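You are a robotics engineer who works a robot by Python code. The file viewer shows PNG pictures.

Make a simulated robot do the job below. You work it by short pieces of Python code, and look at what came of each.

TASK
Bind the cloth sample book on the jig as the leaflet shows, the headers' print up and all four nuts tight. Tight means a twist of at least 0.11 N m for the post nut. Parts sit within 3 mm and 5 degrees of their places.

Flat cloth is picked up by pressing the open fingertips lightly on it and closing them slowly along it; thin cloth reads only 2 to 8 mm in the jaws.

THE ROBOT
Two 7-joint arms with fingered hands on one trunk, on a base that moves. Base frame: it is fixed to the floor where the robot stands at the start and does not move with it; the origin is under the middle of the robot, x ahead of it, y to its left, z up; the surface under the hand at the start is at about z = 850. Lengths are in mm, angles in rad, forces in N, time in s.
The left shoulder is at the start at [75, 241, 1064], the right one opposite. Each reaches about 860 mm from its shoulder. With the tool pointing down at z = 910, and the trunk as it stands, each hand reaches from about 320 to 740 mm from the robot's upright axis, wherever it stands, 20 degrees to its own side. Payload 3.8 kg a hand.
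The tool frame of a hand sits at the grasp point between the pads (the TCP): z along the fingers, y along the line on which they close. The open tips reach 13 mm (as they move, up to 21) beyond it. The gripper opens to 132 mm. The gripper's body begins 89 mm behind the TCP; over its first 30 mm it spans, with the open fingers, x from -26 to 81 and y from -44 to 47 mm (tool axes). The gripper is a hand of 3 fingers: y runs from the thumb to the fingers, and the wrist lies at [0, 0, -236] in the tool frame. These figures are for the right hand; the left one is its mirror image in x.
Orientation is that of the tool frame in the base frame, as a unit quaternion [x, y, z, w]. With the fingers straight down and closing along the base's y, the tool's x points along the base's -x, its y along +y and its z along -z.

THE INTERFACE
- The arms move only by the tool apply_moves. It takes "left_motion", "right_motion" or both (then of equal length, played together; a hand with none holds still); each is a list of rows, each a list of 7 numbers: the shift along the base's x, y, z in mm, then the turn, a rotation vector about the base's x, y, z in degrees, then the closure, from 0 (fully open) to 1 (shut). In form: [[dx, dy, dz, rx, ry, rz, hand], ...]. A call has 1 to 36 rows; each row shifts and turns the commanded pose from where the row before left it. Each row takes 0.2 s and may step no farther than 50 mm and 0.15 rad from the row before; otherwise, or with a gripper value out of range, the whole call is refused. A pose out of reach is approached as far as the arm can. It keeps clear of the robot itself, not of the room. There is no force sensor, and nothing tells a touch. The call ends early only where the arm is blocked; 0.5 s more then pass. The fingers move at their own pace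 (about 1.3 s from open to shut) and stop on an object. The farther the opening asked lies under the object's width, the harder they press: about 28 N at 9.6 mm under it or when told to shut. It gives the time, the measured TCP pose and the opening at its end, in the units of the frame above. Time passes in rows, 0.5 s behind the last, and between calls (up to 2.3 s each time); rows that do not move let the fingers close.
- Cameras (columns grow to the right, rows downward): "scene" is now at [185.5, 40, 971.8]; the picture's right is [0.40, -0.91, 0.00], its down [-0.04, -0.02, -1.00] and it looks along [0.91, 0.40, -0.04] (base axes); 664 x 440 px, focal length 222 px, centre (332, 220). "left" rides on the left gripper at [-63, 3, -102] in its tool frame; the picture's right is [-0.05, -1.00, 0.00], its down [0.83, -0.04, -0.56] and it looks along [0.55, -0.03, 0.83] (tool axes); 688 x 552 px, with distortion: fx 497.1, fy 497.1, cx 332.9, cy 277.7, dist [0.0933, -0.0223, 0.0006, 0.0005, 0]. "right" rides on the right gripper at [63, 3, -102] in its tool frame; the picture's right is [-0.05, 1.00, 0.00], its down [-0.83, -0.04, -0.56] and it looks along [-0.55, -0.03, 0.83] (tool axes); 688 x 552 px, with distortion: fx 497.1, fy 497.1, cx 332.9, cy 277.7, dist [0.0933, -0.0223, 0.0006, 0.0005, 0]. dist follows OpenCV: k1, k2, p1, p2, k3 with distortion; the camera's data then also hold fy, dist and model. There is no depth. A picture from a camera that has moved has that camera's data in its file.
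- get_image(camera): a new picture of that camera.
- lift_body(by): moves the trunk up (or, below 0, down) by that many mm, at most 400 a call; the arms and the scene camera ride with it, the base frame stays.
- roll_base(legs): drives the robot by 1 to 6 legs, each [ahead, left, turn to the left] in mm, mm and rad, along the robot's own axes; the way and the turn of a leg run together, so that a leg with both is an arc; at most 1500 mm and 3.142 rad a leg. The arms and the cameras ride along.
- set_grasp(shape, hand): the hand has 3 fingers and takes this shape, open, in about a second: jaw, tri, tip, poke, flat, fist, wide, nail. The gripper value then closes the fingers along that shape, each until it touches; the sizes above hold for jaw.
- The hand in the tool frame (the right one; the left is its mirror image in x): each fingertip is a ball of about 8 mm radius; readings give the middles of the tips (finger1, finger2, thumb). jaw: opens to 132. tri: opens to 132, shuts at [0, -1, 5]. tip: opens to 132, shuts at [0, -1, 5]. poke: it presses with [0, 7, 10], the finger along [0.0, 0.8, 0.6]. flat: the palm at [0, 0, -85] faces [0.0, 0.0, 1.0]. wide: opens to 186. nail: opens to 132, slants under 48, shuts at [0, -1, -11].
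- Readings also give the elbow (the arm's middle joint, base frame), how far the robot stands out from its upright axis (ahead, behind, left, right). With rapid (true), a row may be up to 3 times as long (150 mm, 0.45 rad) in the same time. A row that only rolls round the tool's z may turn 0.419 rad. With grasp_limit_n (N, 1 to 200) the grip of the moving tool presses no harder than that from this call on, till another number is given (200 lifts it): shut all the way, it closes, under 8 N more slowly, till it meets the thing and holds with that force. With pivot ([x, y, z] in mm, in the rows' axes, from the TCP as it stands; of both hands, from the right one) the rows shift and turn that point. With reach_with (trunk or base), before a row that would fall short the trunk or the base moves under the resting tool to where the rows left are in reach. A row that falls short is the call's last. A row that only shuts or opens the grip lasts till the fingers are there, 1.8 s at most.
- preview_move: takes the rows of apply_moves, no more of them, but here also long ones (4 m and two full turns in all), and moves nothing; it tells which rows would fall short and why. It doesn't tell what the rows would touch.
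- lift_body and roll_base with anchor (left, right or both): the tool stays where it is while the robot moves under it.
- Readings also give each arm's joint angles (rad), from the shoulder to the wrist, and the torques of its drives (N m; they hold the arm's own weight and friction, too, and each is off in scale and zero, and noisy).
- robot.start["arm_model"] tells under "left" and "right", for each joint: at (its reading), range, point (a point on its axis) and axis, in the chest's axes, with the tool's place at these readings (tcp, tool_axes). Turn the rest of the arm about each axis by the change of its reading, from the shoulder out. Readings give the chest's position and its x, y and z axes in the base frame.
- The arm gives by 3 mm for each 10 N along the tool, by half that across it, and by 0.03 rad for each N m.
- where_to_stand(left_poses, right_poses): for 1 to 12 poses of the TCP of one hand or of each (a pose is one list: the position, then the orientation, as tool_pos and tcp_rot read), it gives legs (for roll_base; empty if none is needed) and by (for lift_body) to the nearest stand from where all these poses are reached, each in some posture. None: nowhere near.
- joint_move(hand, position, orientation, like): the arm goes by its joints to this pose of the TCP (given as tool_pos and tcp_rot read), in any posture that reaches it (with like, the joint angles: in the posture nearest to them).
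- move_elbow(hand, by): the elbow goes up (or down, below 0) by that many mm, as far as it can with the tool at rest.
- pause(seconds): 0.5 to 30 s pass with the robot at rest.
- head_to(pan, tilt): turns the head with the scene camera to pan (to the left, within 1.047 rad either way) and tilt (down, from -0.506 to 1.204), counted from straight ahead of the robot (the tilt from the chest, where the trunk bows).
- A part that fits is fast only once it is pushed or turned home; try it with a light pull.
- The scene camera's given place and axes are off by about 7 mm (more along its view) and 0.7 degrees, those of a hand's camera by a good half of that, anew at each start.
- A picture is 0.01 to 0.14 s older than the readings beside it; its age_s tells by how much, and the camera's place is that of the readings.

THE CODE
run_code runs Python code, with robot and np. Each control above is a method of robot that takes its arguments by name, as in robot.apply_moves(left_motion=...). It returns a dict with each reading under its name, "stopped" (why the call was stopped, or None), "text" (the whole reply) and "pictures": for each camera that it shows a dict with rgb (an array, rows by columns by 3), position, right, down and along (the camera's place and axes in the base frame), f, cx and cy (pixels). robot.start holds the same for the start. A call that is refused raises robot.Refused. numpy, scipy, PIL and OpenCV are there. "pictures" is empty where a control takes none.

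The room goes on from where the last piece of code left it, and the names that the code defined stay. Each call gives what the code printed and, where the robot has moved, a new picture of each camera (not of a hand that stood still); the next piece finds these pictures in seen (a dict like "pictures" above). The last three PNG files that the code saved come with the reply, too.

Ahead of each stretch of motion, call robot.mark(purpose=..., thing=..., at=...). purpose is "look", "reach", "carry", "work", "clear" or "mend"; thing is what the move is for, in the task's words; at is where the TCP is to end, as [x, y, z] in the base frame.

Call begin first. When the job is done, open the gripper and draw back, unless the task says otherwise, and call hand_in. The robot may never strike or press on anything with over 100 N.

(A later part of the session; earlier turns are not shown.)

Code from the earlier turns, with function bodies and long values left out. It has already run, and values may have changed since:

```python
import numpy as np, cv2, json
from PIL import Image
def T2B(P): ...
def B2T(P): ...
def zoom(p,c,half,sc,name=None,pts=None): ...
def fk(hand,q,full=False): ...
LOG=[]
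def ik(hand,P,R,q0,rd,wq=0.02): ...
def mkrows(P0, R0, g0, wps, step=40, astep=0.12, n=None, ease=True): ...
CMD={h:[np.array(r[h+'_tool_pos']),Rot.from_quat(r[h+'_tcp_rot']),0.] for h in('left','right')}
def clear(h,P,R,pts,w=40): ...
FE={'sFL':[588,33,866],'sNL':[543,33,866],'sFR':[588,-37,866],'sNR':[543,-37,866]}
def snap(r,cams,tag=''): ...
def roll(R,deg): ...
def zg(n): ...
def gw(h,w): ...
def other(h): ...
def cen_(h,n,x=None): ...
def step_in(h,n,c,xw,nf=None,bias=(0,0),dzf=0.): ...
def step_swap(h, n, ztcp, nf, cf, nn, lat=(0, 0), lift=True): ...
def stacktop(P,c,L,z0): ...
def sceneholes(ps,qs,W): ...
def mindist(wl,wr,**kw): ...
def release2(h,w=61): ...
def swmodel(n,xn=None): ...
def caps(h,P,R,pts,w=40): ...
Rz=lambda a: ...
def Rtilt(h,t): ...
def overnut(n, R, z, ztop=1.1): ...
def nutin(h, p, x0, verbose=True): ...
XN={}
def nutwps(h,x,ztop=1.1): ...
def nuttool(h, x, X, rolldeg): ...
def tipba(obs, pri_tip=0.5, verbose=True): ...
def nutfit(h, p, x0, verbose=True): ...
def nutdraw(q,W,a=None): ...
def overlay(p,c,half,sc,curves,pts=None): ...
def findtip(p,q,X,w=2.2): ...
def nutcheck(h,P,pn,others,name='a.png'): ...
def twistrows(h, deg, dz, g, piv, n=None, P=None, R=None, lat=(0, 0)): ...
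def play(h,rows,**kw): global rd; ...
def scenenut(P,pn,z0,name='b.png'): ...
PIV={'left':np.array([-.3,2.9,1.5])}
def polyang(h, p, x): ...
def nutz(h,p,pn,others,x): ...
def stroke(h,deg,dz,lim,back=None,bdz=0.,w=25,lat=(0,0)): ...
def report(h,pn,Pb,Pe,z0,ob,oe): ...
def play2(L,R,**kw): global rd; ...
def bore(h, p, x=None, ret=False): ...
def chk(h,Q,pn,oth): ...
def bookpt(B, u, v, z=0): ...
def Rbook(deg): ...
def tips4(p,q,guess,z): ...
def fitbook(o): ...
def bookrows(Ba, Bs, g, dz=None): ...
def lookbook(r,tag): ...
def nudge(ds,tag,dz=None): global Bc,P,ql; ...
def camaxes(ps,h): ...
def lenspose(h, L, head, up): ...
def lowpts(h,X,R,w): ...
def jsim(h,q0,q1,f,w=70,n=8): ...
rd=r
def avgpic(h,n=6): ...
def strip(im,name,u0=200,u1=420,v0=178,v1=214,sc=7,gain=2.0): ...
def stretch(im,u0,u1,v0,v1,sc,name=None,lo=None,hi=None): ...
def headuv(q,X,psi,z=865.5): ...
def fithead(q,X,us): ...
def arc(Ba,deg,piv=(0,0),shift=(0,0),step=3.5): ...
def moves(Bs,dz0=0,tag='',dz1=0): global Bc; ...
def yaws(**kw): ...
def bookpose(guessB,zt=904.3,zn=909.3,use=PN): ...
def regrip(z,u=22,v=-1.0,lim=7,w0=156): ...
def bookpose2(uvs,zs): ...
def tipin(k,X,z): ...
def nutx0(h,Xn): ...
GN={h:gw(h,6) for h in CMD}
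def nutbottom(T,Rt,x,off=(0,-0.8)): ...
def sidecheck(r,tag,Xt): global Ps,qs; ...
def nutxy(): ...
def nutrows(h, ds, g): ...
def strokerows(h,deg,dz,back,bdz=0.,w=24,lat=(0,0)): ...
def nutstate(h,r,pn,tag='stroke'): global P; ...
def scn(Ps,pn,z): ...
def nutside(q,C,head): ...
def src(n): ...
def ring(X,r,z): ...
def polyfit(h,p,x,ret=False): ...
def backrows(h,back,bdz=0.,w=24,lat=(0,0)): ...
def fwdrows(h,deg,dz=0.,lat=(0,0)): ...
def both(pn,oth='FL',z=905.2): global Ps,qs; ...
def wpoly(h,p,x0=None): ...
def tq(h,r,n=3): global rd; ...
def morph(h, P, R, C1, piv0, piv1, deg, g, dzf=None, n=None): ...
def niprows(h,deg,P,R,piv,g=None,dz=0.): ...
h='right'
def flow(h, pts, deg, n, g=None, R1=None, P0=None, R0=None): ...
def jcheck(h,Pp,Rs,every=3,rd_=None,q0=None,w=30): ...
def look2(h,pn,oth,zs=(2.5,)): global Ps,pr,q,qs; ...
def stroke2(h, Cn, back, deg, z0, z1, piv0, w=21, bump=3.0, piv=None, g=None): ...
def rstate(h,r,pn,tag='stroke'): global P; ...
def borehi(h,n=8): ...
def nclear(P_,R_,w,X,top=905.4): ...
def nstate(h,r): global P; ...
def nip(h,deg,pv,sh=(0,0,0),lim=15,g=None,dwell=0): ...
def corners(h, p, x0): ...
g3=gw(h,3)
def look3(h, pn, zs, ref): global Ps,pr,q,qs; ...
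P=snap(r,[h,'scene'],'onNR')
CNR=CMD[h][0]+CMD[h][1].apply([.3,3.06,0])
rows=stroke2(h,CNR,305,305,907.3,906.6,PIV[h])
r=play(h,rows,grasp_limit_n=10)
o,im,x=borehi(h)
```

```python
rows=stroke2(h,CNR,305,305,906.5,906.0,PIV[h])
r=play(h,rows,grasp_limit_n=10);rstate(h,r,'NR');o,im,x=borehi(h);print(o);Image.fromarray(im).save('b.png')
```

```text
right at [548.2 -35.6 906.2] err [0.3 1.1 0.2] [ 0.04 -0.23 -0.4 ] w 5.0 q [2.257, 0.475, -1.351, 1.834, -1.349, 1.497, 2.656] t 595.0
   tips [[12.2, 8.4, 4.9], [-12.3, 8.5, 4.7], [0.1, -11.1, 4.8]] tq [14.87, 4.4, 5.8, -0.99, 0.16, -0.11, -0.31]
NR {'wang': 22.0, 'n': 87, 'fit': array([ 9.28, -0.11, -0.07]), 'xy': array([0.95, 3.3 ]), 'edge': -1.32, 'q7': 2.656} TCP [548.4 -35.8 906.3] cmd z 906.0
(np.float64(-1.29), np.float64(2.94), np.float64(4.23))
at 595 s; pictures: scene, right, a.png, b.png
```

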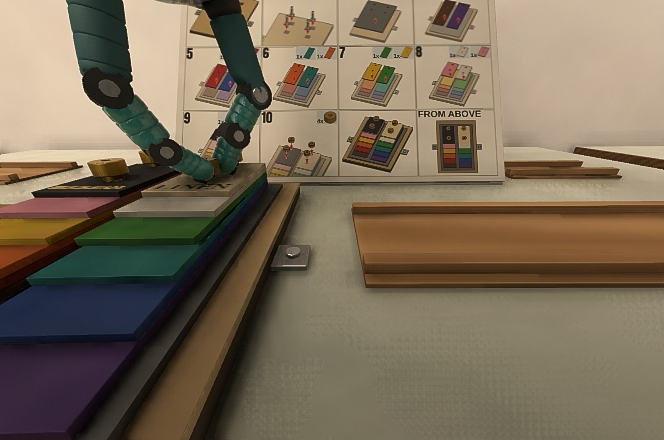

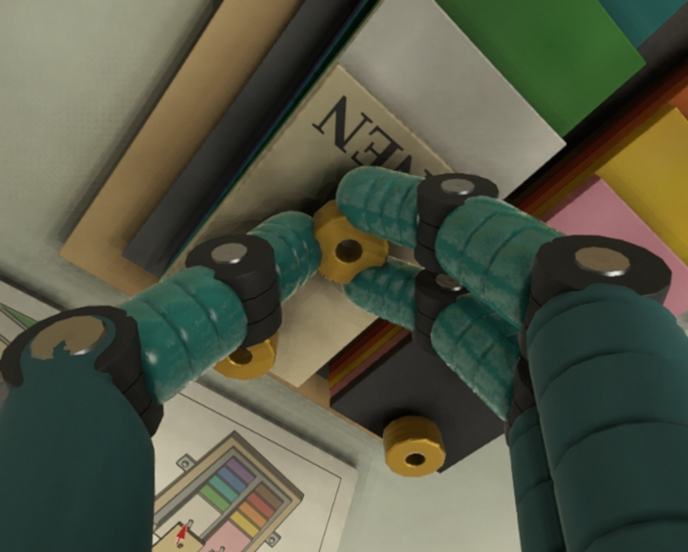

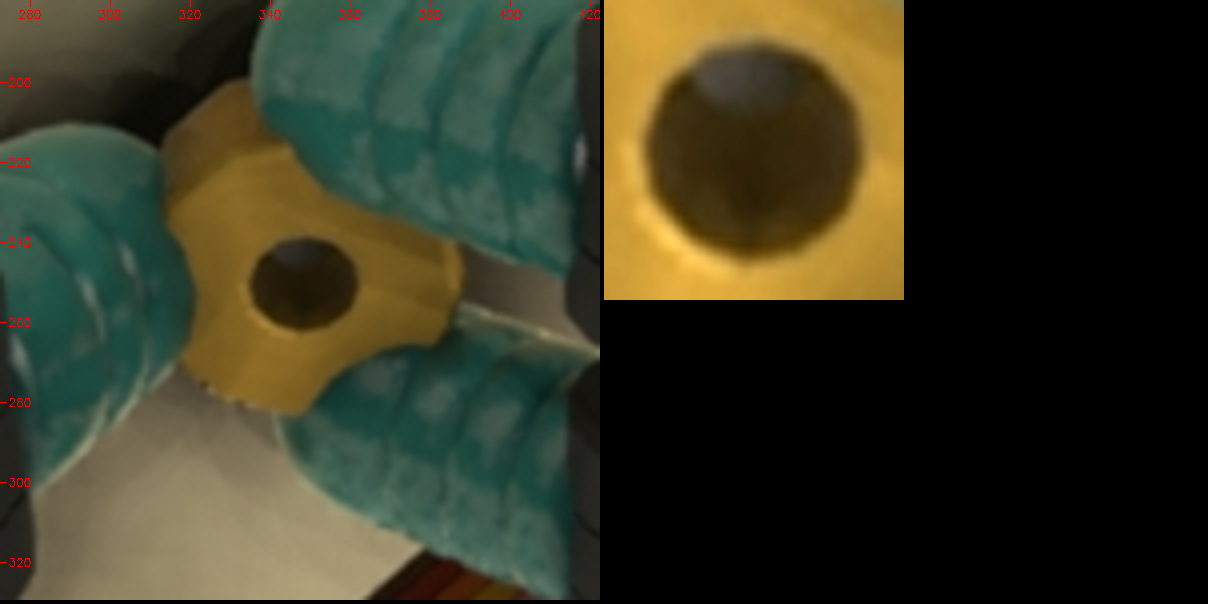

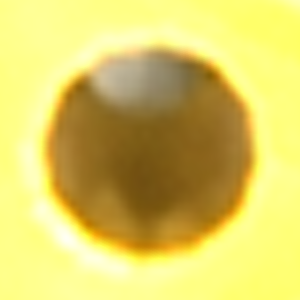

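```python
rows=[[0,0,0,0,0,0,gw(h,13)]]+stroke2(h,CNR,305,305,906.1,905.8,PIV[h])
r=play(h,rows,grasp_limit_n=10);rstate(h,r,'NR');o,im,x=borehi(h);print(o);Image.fromarray(im).save('b.png')
```

```text
right at [547.5 -36.3 905.1] err [-0.4  0.4 -0.7] [-0.13  0.09 -0.4 ] w 9.5 q [2.25, 0.469, -1.337, 1.831, -1.356, 1.515, 2.66] t 602.5
   tips [[11.8, 10.4, 4.7], [-11.9, 9.5, 3.8], [0.1, -11.0, 3.3]] tq [15.07, 3.31, 5.96, -0.52, 0.38, -0.23, -0.21]
NR {'wang': 10.1, 'n': 88, 'fit': array([ 9.23, -0.1 ,  0.11]), 'xy': array([1.01, 2.88]), 'edge': -0.75, 'q7': 2.66} TCP [548.  -35.7 905.9] cmd z 905.8
(np.float64(-0.75), np.float64(2.91), np.float64(3.66))
at 602 s; pictures: scene, right, a.png, b.png
```

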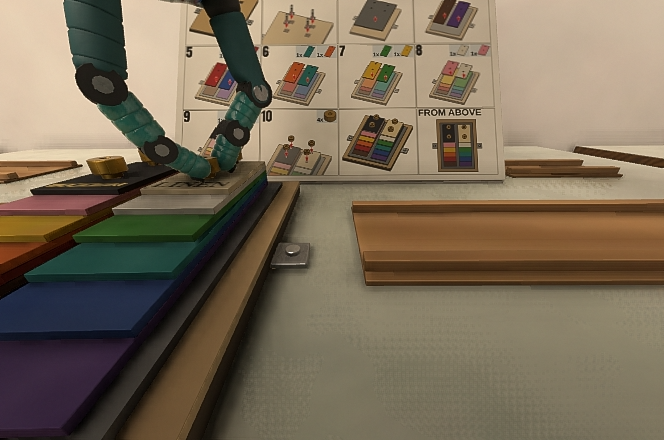

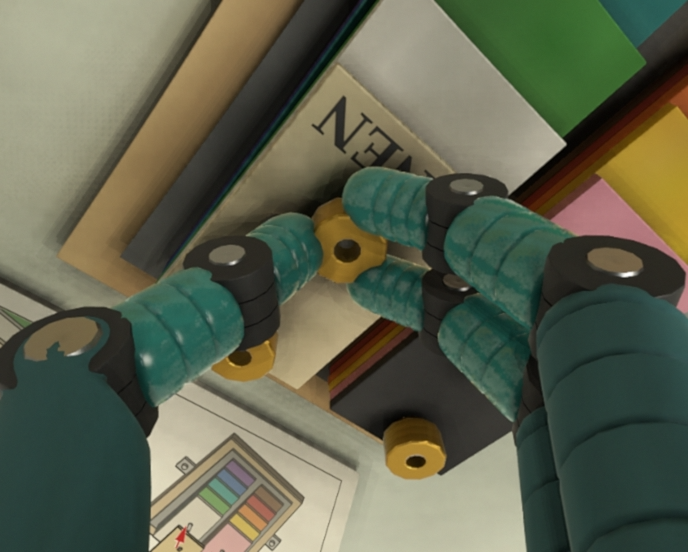

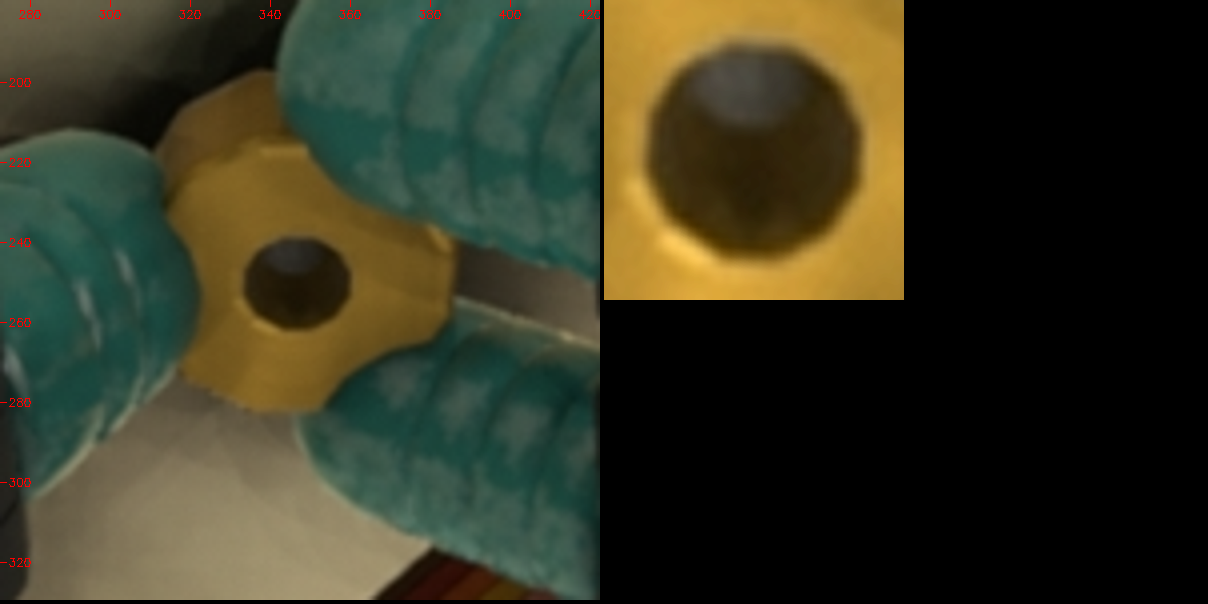

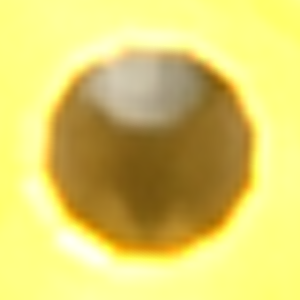

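```python
CNR2=CMD[h][0]+CMD[h][1].apply([.6,2.9,0])+T2B([-.3,.4,0])*0;print(B2T(CNR2))
rows=[[0,0,0,0,0,0,gw(h,13)]]+stroke2(h,CNR2,170,0,905.6,905.6,np.array([.6,2.9,0]),w=22,piv=np.array([5.3,.5,0]))
Pe=CMD[h][0]+np.array(rows)[:,:3].sum(0);Re=roll(CMD[h][1],-170);Z=[0,0,0,0,0,0,g3]
robot.mark(purpose="work",thing="nut on the near right post (nip tight and measure the twist)",at=[float(v) for v in Pe])
r=play(h,rows+[Z,Z]+niprows(h,70,Pe,Re,np.array([5.8,.8,0]),g3),grasp_limit_n=17);nstate(h,r);print(corners(h,P[h],np.r_[6,1,.5,np.pi,0,0]))
pv_=[v for v in LOG if v.get('cam')=='right' and v.get('tag')=='stroke'][-1];print('before',corners(h,pv_,np.r_[1,2.9,0,np.pi,0,0]))
```

```text
[545.44687305 -35.06492719 905.8       ]
right at [542.2 -28.4 905.5] err [ 0.4  2.6 -0.1] [ 0.2  -0.11  0.04] w 8.3 q [2.175, 0.426, -1.243, 1.831, -1.422, 1.606, 0.949] t 607.0
   tips [[12.1, 12.0, 5.2], [-12.2, 1.0, 0.6], [-0.2, -8.9, 2.1]] tq [14.63, 5.27, 5.87, -0.15, 0.21, 0.83, -0.2]
{'wang': 19.9, 'n': 69, 'fit': array([ 8.8 , -0.24, -0.2 ]), 'xy': array([7.36, 1.12]), 'edge': -0.48, 'q7': 0.949}
(np.float64(26.6), 20.2, np.float64(0.31))
before (np.float64(25.4), 8.6, np.float64(0.12))
at 607 s; pictures: scene, right, a.png
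```

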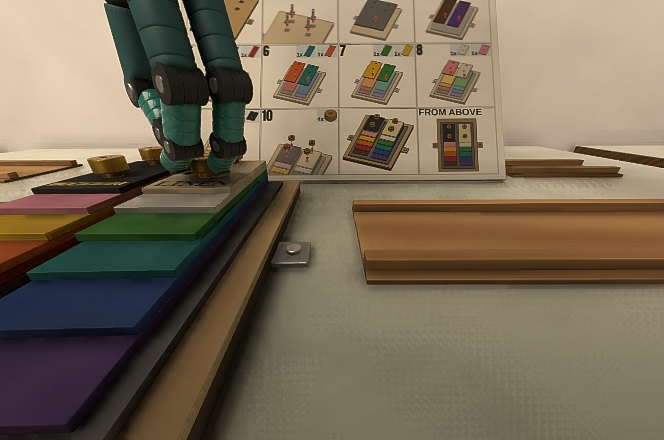

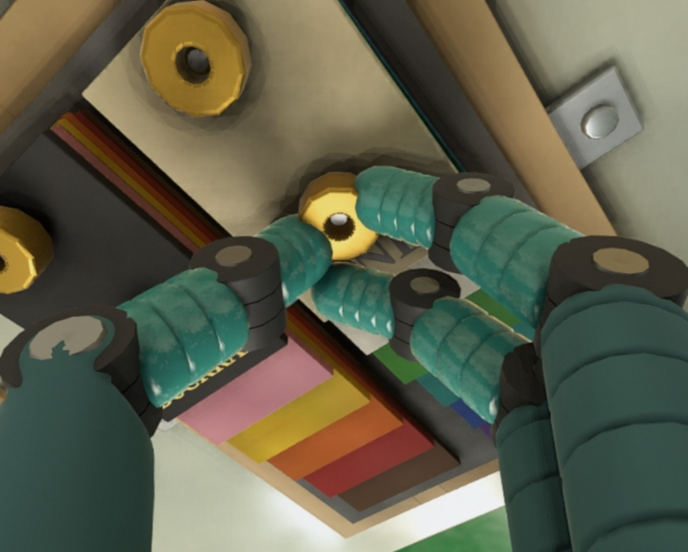

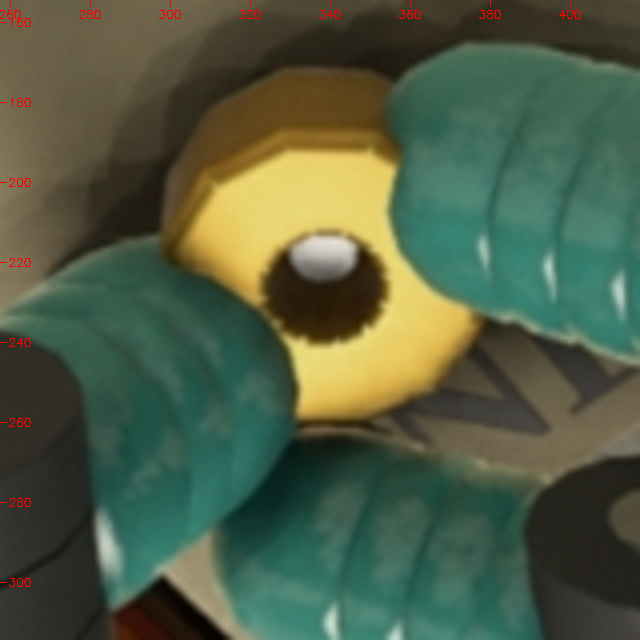

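```python
r=nip(h,20,np.array([6.5,1.,0]),(.6,0,0),g=gw(h,1),lim=19)
print(corners(h,P[h],np.r_[6.5,1,.5,np.pi,0,0]))
```

```text
right at [544.2 -29.  906.6] err [-0.  1.  1.] [ 0.25 -0.06 -0.12] w 6.5 q [2.185, 0.429, -1.257, 1.82, -1.414, 1.59, 1.288] t 607.9
   tips [[12.1, 12.0, 5.2], [-12.2, 0.9, 0.6], [-0.4, -9.0, 2.2]] tq [14.36, 5.25, 5.18, -0.25, 0.23, 1.08, -0.08]
{'wang': 5.7, 'n': 76, 'fit': array([ 8.41, -0.01, -0.66]), 'xy': array([6.87, 1.81]), 'edge': -0.51, 'q7': 1.288}
(np.float64(0.7), 4.2, np.float64(0.23))
at 608 s; pictures: scene, right, a.png
```

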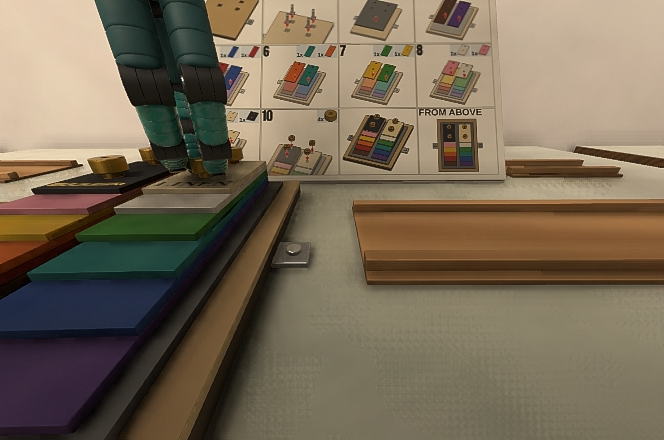

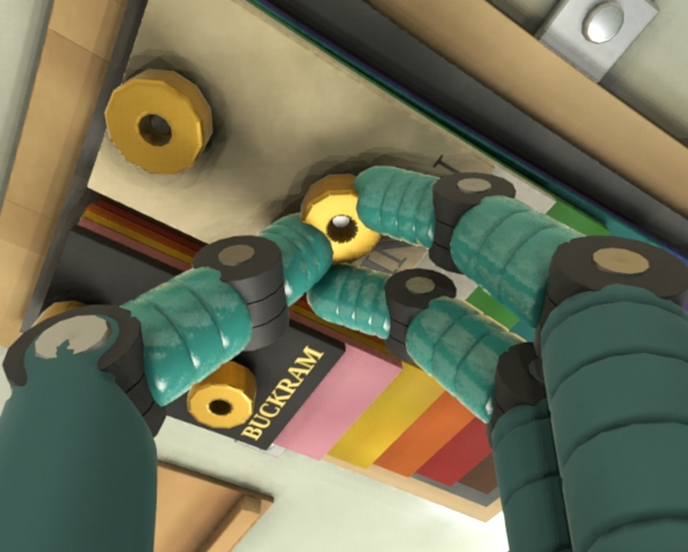

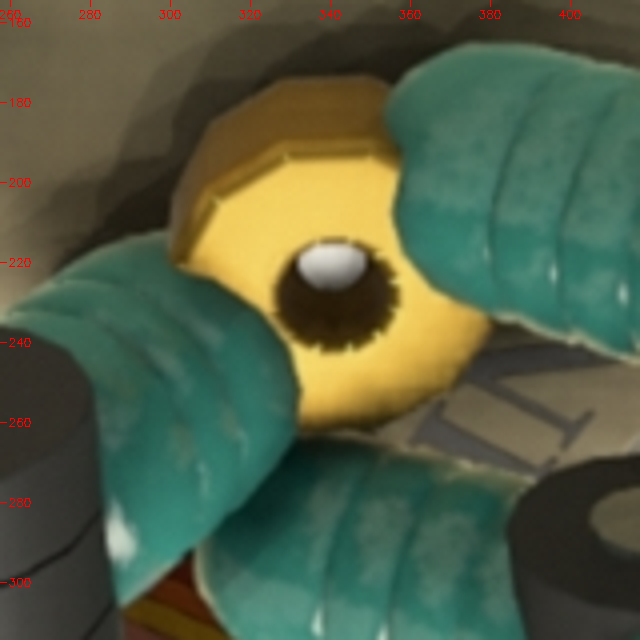

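```python
r=nip(h,25,np.array([6.3,1.4,0]),(.3,0,0),g=gw(h,0),lim=22,dwell=1)
print(corners(h,P[h],np.r_[6.5,1.5,.5,np.pi,0,0]))
```

```text
right at [547.1 -28.  906.4] err [-0.   1.9  0.8] [ 0.14 -0.18 -0.04] w 6.5 q [2.203, 0.436, -1.278, 1.813, -1.401, 1.571, 1.709] t 608.9
   tips [[12.1, 12.0, 5.2], [-11.9, -1.2, -0.1], [-0.4, -9.0, 2.2]] tq [15.05, 5.17, 4.49, -0.5, 0.51, 0.98, -0.1]
{'wang': 11.3, 'n': 73, 'fit': array([8.89, 0.24, 0.57]), 'xy': array([5.92, 2.86]), 'edge': -1.5, 'q7': 1.709}
(np.float64(4.6), 13.2, np.float64(0.37))
at 609 s; pictures: scene, right, a.png
```

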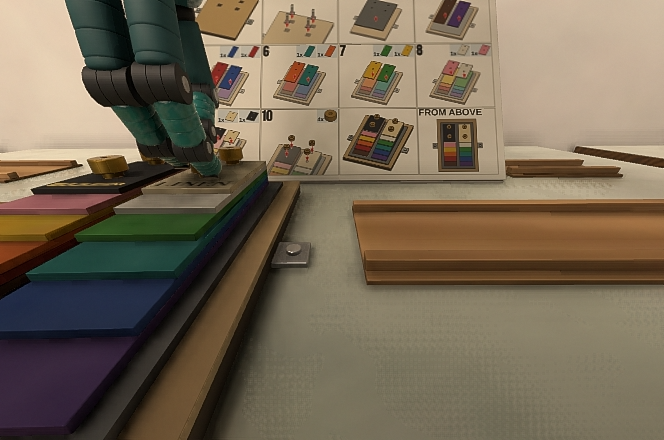

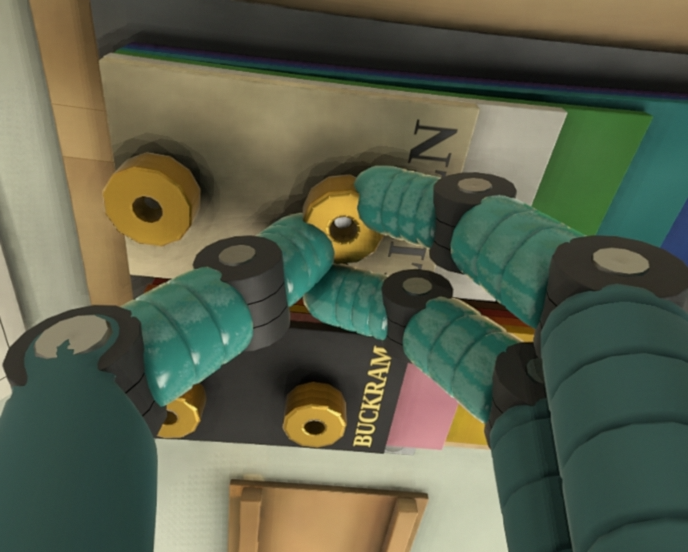

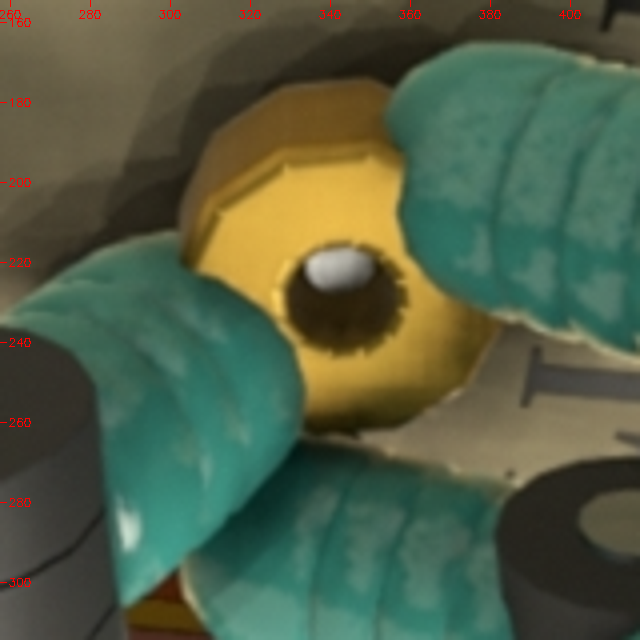

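```python
r=nip(h,25,np.array([6.0,2.0,0]),(0,.5,0),g=gw(h,0),lim=22)
print(corners(h,P[h],np.r_[6,2.5,.5,np.pi,0,0]))
```

```text
right at [550.3 -29.8 906.6] err [1.2 1.1 1. ] [-0.    0.   -0.09] w 6.5 q [2.218, 0.445, -1.299, 1.806, -1.384, 1.553, 2.131] t 609.7
   tips [[12.1, 12.0, 5.2], [-11.9, -1.2, -0.1], [-0.4, -9.0, 2.2]] tq [14.84, 4.67, 4.84, -0.07, 0.94, 1.09, -0.03]
{'wang': 23.1, 'n': 75, 'fit': array([9.54, 0.23, 0.09]), 'xy': array([6.24, 2.44]), 'edge': -0.57, 'q7': 2.131}
(np.float64(7.9), 21.4, np.float64(0.08))
at 610 s; pictures: scene, right, a.png
```

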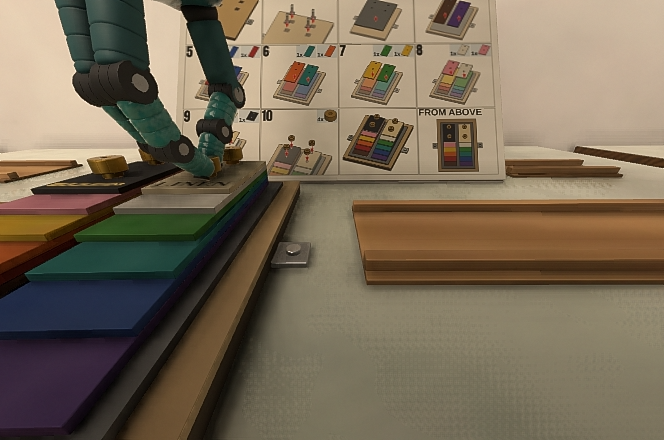

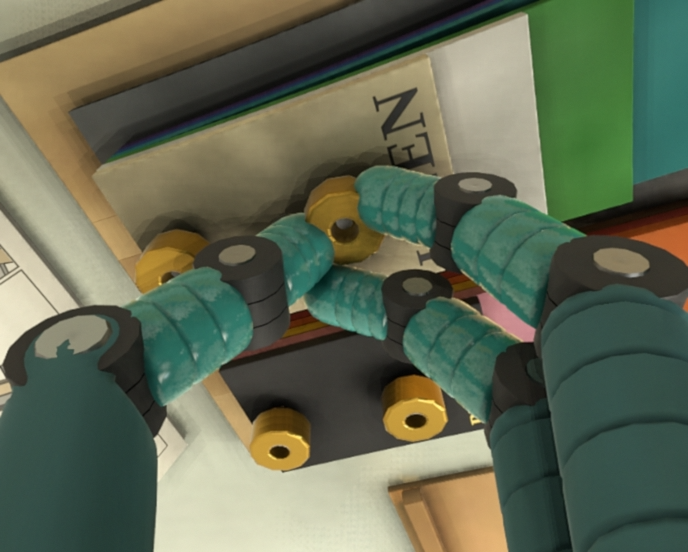

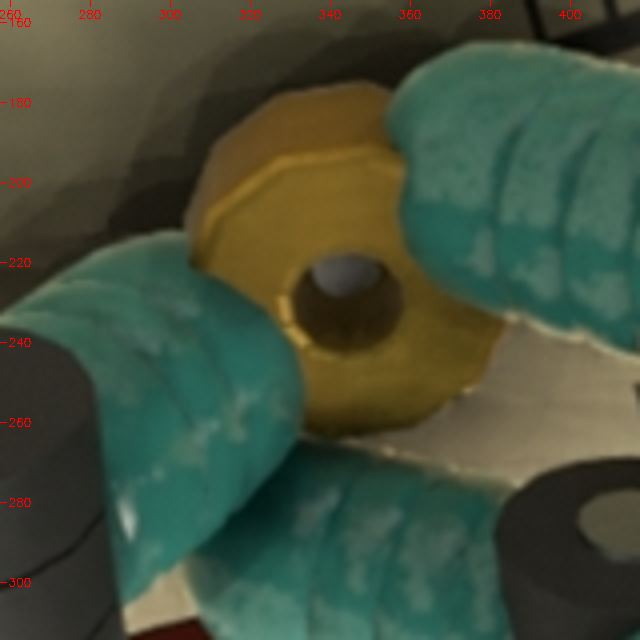

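```python
r=nip(h,25,np.array([6.1,2.0,0]),(0,.6,0),g=gw(h,0),lim=22)
print(corners(h,P[h],np.r_[6,2.5,.5,np.pi,0,0]));o,im,x=None,None,None
```

```text
right at [551.6 -34.7 905.7] err [ 1.1 -1.9  0.1] [-0.22 -0.05 -0.06] w 6.0 q [2.239, 0.463, -1.323, 1.817, -1.368, 1.531, 2.56] t 610.5
   tips [[12.1, 12.0, 5.2], [-11.9, -4.2, -2.6], [0.8, -7.6, 2.8]] tq [15.49, 3.1, 6.29, -0.7, 0.3, -0.76, -0.16]
{'wang': 11.7, 'n': 67, 'fit': array([ 9.2 ,  0.48, -0.39]), 'xy': array([3.65, 4.01]), 'edge': -0.9, 'q7': 2.56}
(np.float64(19.9), 8.5, np.float64(0.07))
at 610 s; pictures: scene, right, a.png
```

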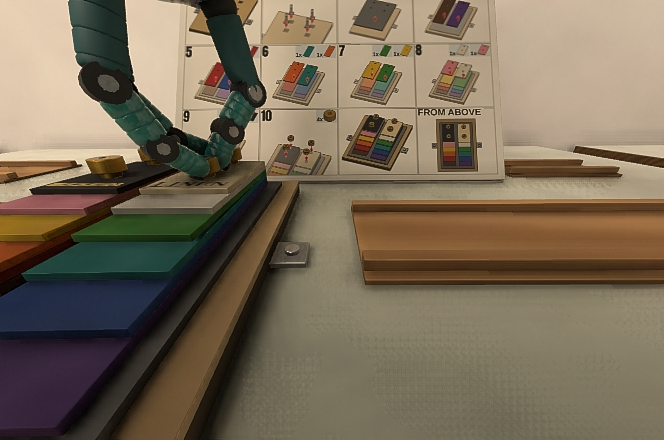

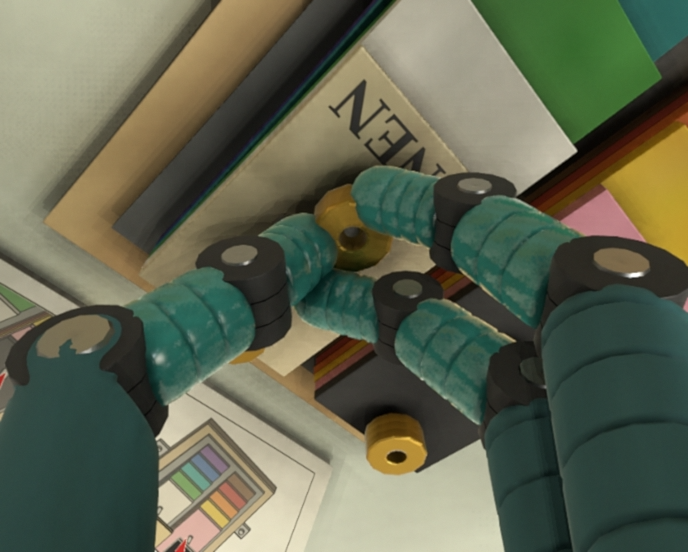

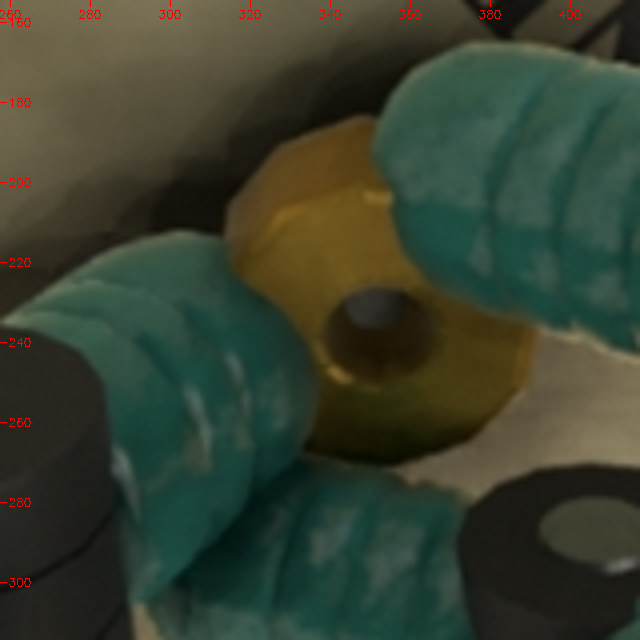

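```python
RE=roll(CMD[h][1],5.7)   # orientation at the end of the wrist's range (back = 0)
AXC={'NR':np.array([545.5,-34.8,0]),'FR':np.array([590.1,-34.8,0]),'FL':np.array([589.9,35.2,0]),'NL':np.array([545.3,35.0,0])}
for pn,nb in(('FR','NR'),('FL','NL'),('NL','FL')):
    print(pn,[(b,float(nclear(T2B(AXC[pn]+[.5,.5,906])-roll(RE,-b).apply([5.8,.8,0]),roll(RE,-b),24,FE['pt'+nb]).min())) for b in range(60,215,15)])
q_=np.array(rd['right_joint angles'])
for pn in('FR','FL','NL'):
    for b in(180,90):
        R_=roll(RE,-b);q_[6]=2.66-np.radians(b);q_,e,ea,pts=ik(h,T2B(AXC[pn]+[0,0,906]),R_,q_,rd);print(pn,b,q_.round(2),round(e,1),pts[3].round(),clear(h,T2B(AXC[pn]+[0,0,906]),R_,pts,24))
```

```text
FR [(60, 0.3), (75, -3.8), (90, -3.5), (105, 1.6), (120, 7.2), (135, 13.6), (150, 20.4), (165, 15.4), (180, 9.0), (195, 2.4), (210, -1.6)]
FL [(60, 0.4), (75, -3.6), (90, -3.1), (105, 2.0), (120, 7.6), (135, 14.1), (150, 20.9), (165, 15.6), (180, 9.2), (195, 2.6), (210, -1.4)]
NL [(60, 3.9), (75, 11.1), (90, 18.9), (105, 25.9), (120, 31.0), (135, 26.0), (150, 20.7), (165, 15.6), (180, 9.3), (195, 3.3), (210, -0.2)]
FR 180 [ 2.22  0.47 -1.33  1.7  -1.38  1.54 -0.61] 0.0 [ 603. -333. 1144.] [(53, 'tip-leaf'), (62, 'fing-leaf')]
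FR 90 [ 2.22  0.47 -1.32  1.7  -1.38  1.55  0.96] 0.0 [ 603. -334. 1142.] [(59, 'tip-leaf'), (68, 'fing-leaf')]
FL 180 [ 2.26  0.26 -1.32  1.43 -1.39  1.56 -0.66] 0.0 [ 589. -264. 1139.] [(53, 'tip-leaf'), (62, 'fing-leaf')]
FL 90 [ 2.26  0.25 -1.32  1.43 -1.4   1.57  0.92] 0.0 [ 589. -264. 1137.] [(60, 'tip-leaf'), (68, 'fing-leaf')]
NL 180 [ 2.26  0.25 -1.3   1.57 -1.39  1.56 -0.51] 0.0 [ 588. -261. 1139.] [(83, 'fing-table'), (83, 'fing-table')]
NL 90 [ 2.26  0.25 -1.3   1.57 -1.39  1.57  1.06] 0.0 [ 588. -261. 1139.] [(83, 'fing-table'), (83, 'fing-table')]
at 610 s; pictures: none, as the robot has not moved
```

```python
def transfer(h,pn,back,w=24,sh=(0,0,0),piv=np.array([5.5,.8,0]),zt=905.7,off=(0,0,0)):
    Rc=CMD[h][1];d=Rc.apply(sh)/3;rows=[list(map(float,np.r_[d*(i<3),0,0,0,gw(h,w_)])) for i,w_ in enumerate((7,13,19,w-1))];P0=CMD[h][0]+3*d;g=gw(h,w)
    Rn=roll(RE,-back);Pn=T2B(AXC[pn]+[0,0,zt]+np.array(off))-Rn.apply(piv);deg=np.degrees((Rc.inv()*Rn).as_rotvec()[2]);deg=deg-360 if deg>100 else deg
    n=max(int(np.ceil(abs(deg)/23))+1,5);up=[[0,0,z,0,0,0,g] for z in(5,10)];w_=np.ones(n);w_[0]=w_[-1]=.5;t=np.r_[0,np.cumsum(w_)]/w_.sum()
    zz=np.interp(t,[0,.2,.8,1],[P0[2]+15,925,925,zt+14]);Q=[np.r_[(P0+(Pn-P0)*a)[:2],z] for a,z in zip(t,zz)]
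    mid=[list(map(float,np.r_[Q[i+1]-Q[i],0,0,-deg*(t[i+1]-t[i]),g])) for i in range(n)];dn=[[0,0,-z,0,0,0,g] for z in(8,4.5,1.5)]
    return rows+up+mid+dn,Pn,deg
R,Pn,deg=transfer(h,'FR',185,sh=(-1.5,1,0));print(len(R),deg,B2T(Pn))
Pl=B2T(CMD['left'][0]);L,_,_=mkrows(*CMD['left'],[(Pl+[0,90,10],None,None,12)])
robot.mark(purpose="reach",thing="nut on the far right post (second tightening pass)",at=[float(v) for v in Pn])
r=play2(L,R,rapid=True)
def astate(h,r):
    global P
    P=snap(r,[h],'at');print(wpoly(h,P[h],np.r_[5.5,.8,.5,np.pi,0,0])[0],corners(h,P[h],np.r_[5.5,.8,.5,np.pi,0,0]));zoom(P[h],(338,235),80,4,'a.png')
astate(h,r)
```

```text
18 -179.3 [585.81959053 -38.34515089 905.7       ]
left at [526.2 291.6 993. ] err [ 0.4 -1.4 -1.1] [ 0.32 -0.04 -0.35] w 27.2 q [1.812, 2.211, -1.079, 2.18, 2.039, -1.651, -2.485] t 614.5
   tips [[-11.9, 20.1, 5.2], [11.3, 21.2, 5.6], [-0.2, -22.4, 3.9]] tq [-0.06, -0.06, 0.03]
right at [584.6 -37.  906.8] err [-1.2  1.4  1.1] [ 0.   -0.   -0.25] w 23.4 q [2.077, 0.431, -1.175, 1.721, -1.496, 1.696, -0.658] t 614.5
   tips [[12.0, 19.8, 5.0], [-12.0, 19.7, 5.3], [-0.5, -21.1, 3.9]] tq [-0.01, -0.08, -0.23]
{'wang': 28.0, 'n': 104, 'fit': array([9.53, 0.46, 0.42]), 'xy': array([6.62, 2.25]), 'edge': -0.51, 'q7': -0.658} (np.float64(12.0), 29.6, np.float64(0.24))
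at 615 s; pictures: scene, right, left, a.png
```

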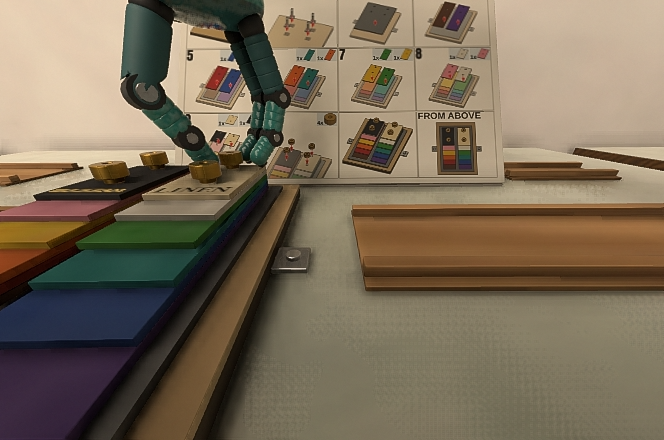

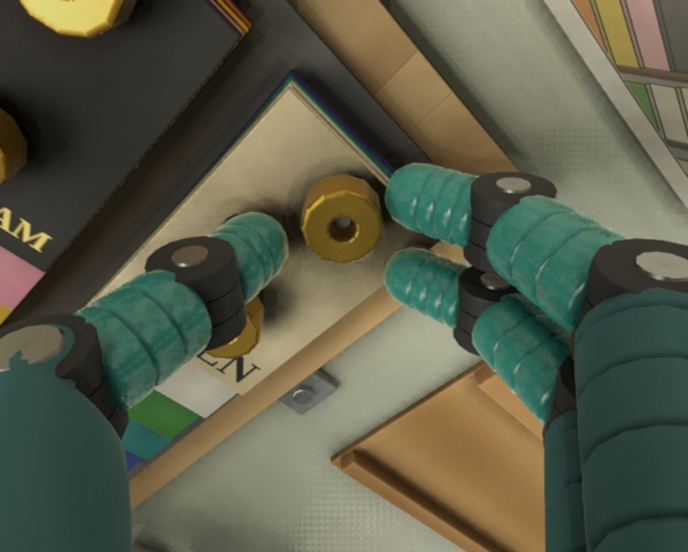

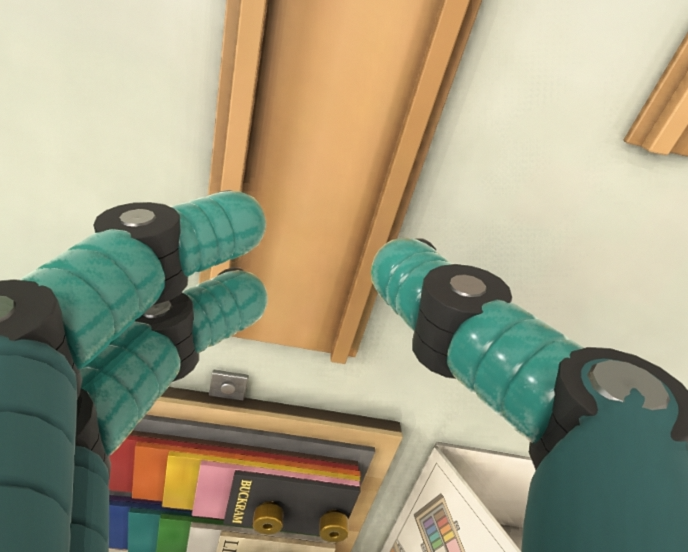

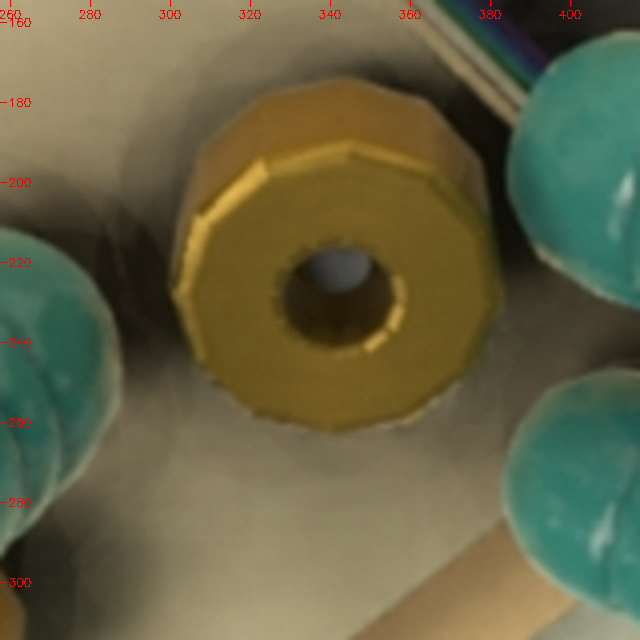

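```python
robot.mark(purpose="work",thing="nut on the far right post (second tightening pass)",at=[float(v) for v in CMD[h][0]])
def nipread(h,deg,pv,sh=(0,0,0),lim=25,dwell=0):
    r=nip(h,deg,np.array(pv,float),sh,g=1.0,lim=lim,dwell=dwell);t=r[h+'_joint torques'];x=nutfit(h,P[h],nutin(h,P[h],np.r_[pv[0],pv[1]+.5,.5,np.pi,0,0],False),False)
    # side force from the two wrist joints ahead of the roll joint
    q_=np.array(r[h+'_joint angles']);Cc=np.array(r['chest axes']).T;p0,R0=fk(h,q_);J=[]
    for j in(4,5):
        e=np.zeros(7);e[j]=1e-4;J.append(R0.T@(fk(h,q_+e)[0]-p0)/1e-4/1000)
    F=np.linalg.lstsq(np.array(J)[:,:2],np.array(t[4:6])-[-.02,-.02],rcond=None)[0];M=(x[0]*F[1]-x[1]*F[0])/1000
    print('   corners',corners(h,P[h],x),'force on nut (tool)',F.round(1),'twist',round(t[6]+.259-M,3));return r
r=nipread(h,20,(6.2,1.6,0),(.3,.6,0),dwell=3)
```

```text
right at [581.3 -36.1 905.8] err [-4.3  0.4  0.1] [-0.13  0.34  0.05] w 6.8 q [2.082, 0.429, -1.182, 1.723, -1.487, 1.689, -0.309] t 616.2
   tips [[11.7, 15.0, 3.1], [-12.3, -6.1, -0.4], [-0.3, -5.9, 1.4]] tq [17.08, 5.77, 5.83, -2.2, -1.44, -0.01, -0.2]
{'wang': 26.5, 'n': 67, 'fit': array([ 9.63,  0.19, -0.34]), 'xy': array([9.93, 2.23]), 'edge': -0.33, 'q7': -0.309}
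   corners (np.float64(0.6), 28.6, np.float64(0.16)) force on nut (tool) [5.8 1.9] twist 0.053
at 616 s; pictures: scene, right, a.png
```

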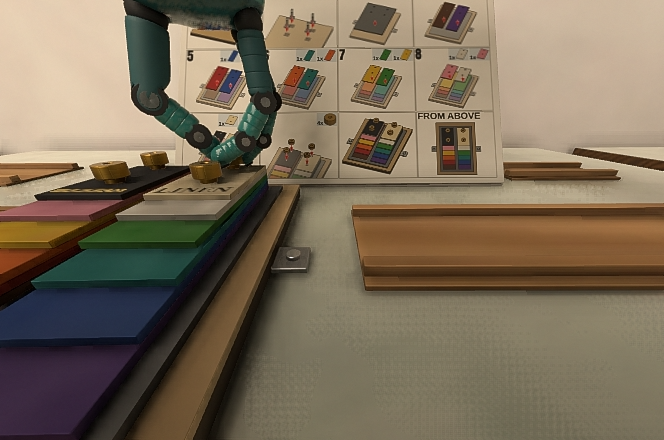

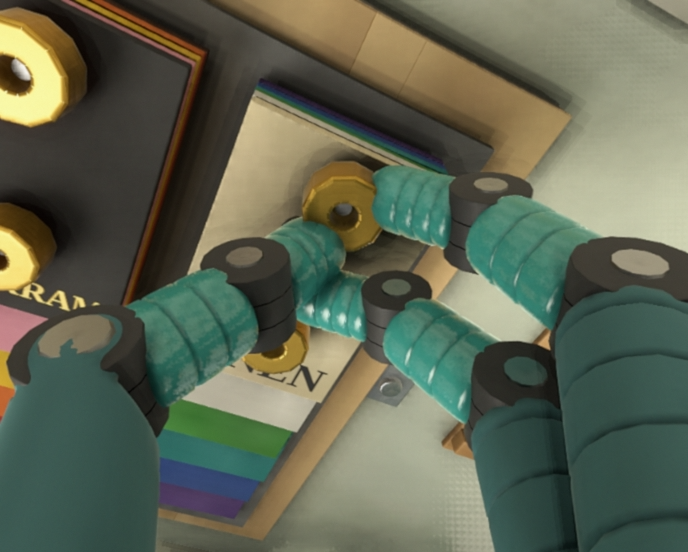

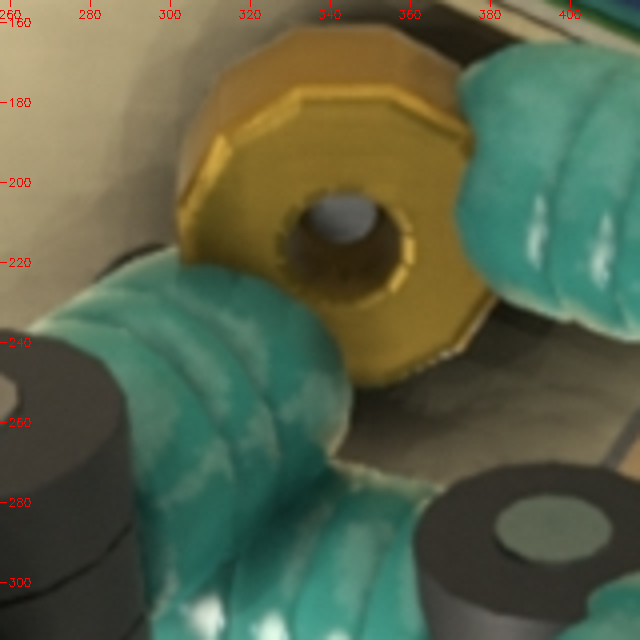

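```python
Cn=T2B(np.r_[AXC['FR'][:2],0])+T2B([.2,.2,0])
rows=[[0,0,0,0,0,0,gw(h,w_)] for w_ in(9,16)]+stroke2(h,Cn,20,0,905.7,905.7,np.array([6.2,1.6,0]),w=22,bump=0,piv=np.array([3.8,.8,0]))
Pe=CMD[h][0]+np.array(rows)[:,:3].sum(0);Re=roll(CMD[h][1],-20);Z=[0,0,0,0,0,0,1.]
r=play(h,rows+[Z]+niprows(h,22,Pe,Re,np.array([4.2,1.2,0]),1.),grasp_limit_n=19);nstate(h,r)
def twist(h,r,x0):
    t=r[h+'_joint torques'];x=nutfit(h,P[h],nutin(h,P[h],np.r_[x0[0],x0[1],.5,np.pi,0,0],False),False);q_=np.array(r[h+'_joint angles']);p0,R0=fk(h,q_);J=[]
    for j in(4,5):
        e=np.zeros(7);e[j]=1e-4;J.append(R0.T@(fk(h,q_+e)[0]-p0)/1e-4/1000)
    F=np.linalg.lstsq(np.array(J)[:,:2],np.array(t[4:6])-[-.02,-.02],rcond=None)[0];M=(x[0]*F[1]-x[1]*F[0])/1000
    print('   nut',x[:2].round(1),'corners',corners(h,P[h],x),'force on nut (tool)',F.round(1),'twist',round(t[6]+.259-M,3))
twist(h,r,(5,2))
```

```text
right at [586.7 -34.3 906.1] err [0.1 1.  0.4] [ 0.01 -0.23 -0.25] w 11.5 q [2.084, 0.428, -1.183, 1.719, -1.497, 1.688, -0.274] t 619.7
   tips [[12.2, 15.7, 5.5], [-12.1, 0.1, 1.9], [-0.5, -12.7, 3.4]] tq [16.62, 5.22, 5.47, -0.4, -0.41, 0.62, -0.18]
{'wang': 22.3, 'n': 106, 'fit': array([ 9.18,  0.  , -0.13]), 'xy': array([5.59, 1.91]), 'edge': -0.48, 'q7': -0.274}
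   nut [5.6 1.9] corners (np.float64(2.2), 27.9, np.float64(0.22)) force on nut (tool) [0.9 3.1] twist 0.064
at 620 s; pictures: scene, right, a.png
```

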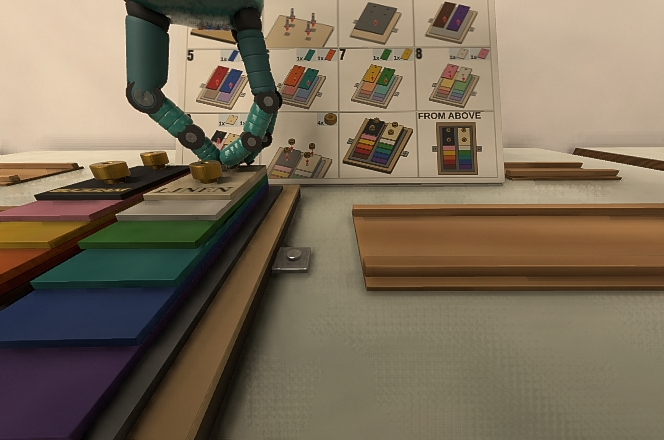

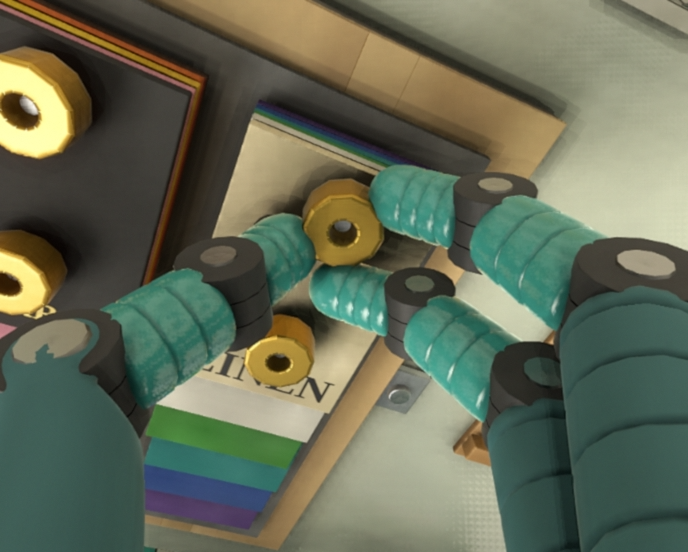

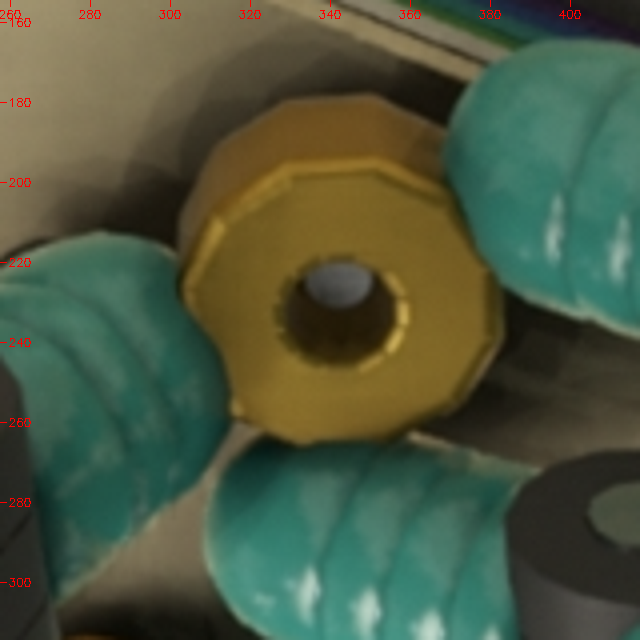

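```python
r=nip(h,22,np.array([5.,1.5,0]),(0,0,0),g=1.,lim=19);twist(h,r,(5.5,2))
```

```text
right at [585.  -32.  905.8] err [-1.6  1.3  0.1] [ 0.02  0.11 -0.21] w 8.4 q [2.091, 0.422, -1.19, 1.707, -1.489, 1.679, 0.106] t 620.4
   tips [[12.2, 15.7, 5.5], [-11.9, -3.2, 0.9], [0.3, -11.2, 3.1]] tq [15.73, 5.55, 5.2, -0.69, -0.36, 0.83, -0.11]
{'wang': 27.2, 'n': 111, 'fit': array([ 8.87, -0.28,  0.04]), 'xy': array([6.49, 2.78]), 'edge': -0.45, 'q7': 0.106}
   nut [6.5 2.8] corners (np.float64(21.7), 25.4, np.float64(0.17)) force on nut (tool) [1.8 3.4] twist 0.132
at 620 s; pictures: scene, right, a.png
```

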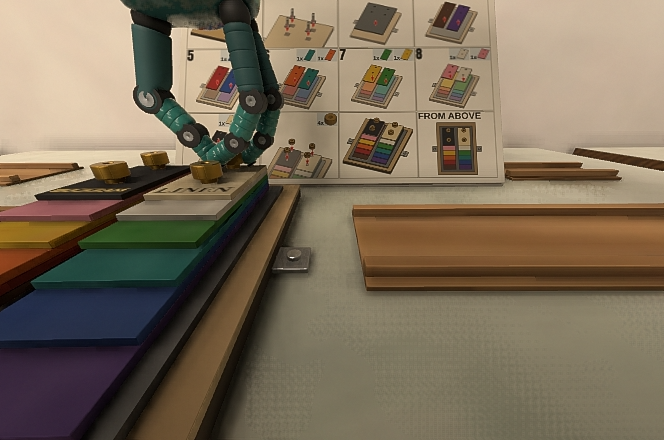

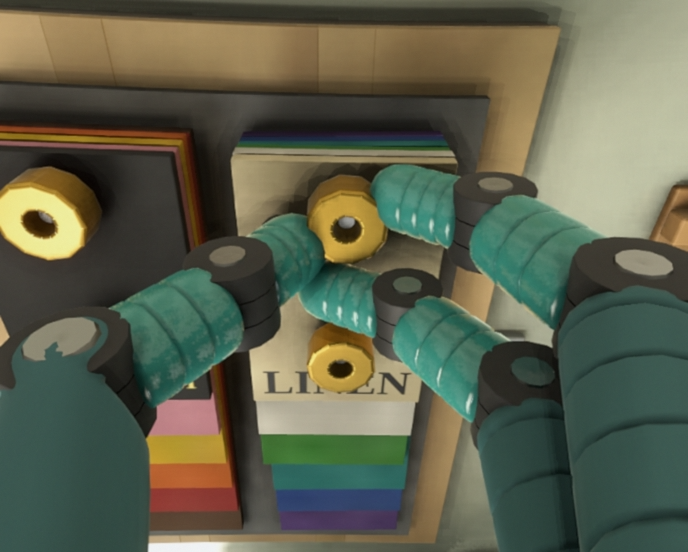

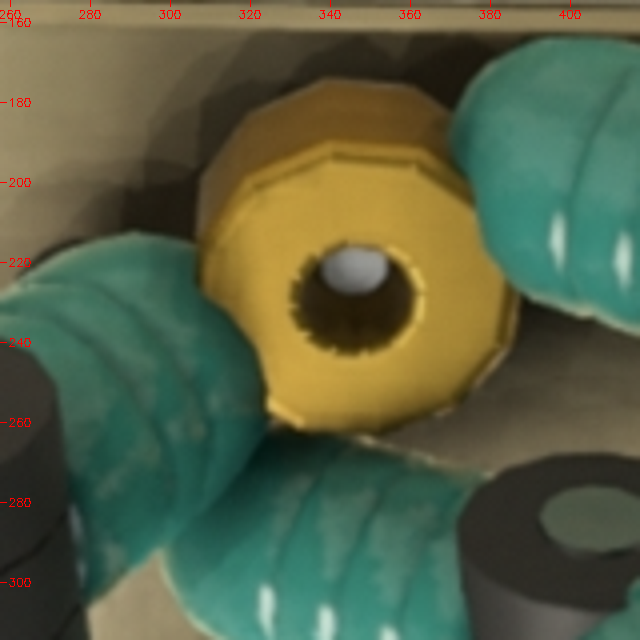

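```python
r=nip(h,23,np.array([5.5,2.,0]),(.8,.5,0),g=1.,lim=21);twist(h,r,(6,2.5))
```

```text
right at [589.  -29.  905.9] err [0.5 2.7 0.2] [ 0.28 -0.23 -0.27] w 8.2 q [2.103, 0.422, -1.197, 1.695, -1.489, 1.67, 0.499] t 621.1
   tips [[12.2, 15.7, 5.5], [-12.1, -6.2, -1.0], [0.3, -11.2, 3.1]] tq [15.73, 4.11, 5.06, 0.72, 0.88, 0.73, -0.11]
{'wang': 26.7, 'n': 108, 'fit': array([ 8.92, -0.16, -0.25]), 'xy': array([3.97, 3.73]), 'edge': -0.63, 'q7': 0.499}
   nut [4.  3.7] corners (np.float64(13.1), 23.8, np.float64(0.25)) force on nut (tool) [-1.8  4.6] twist 0.124
at 621 s; pictures: scene, right, a.png
```

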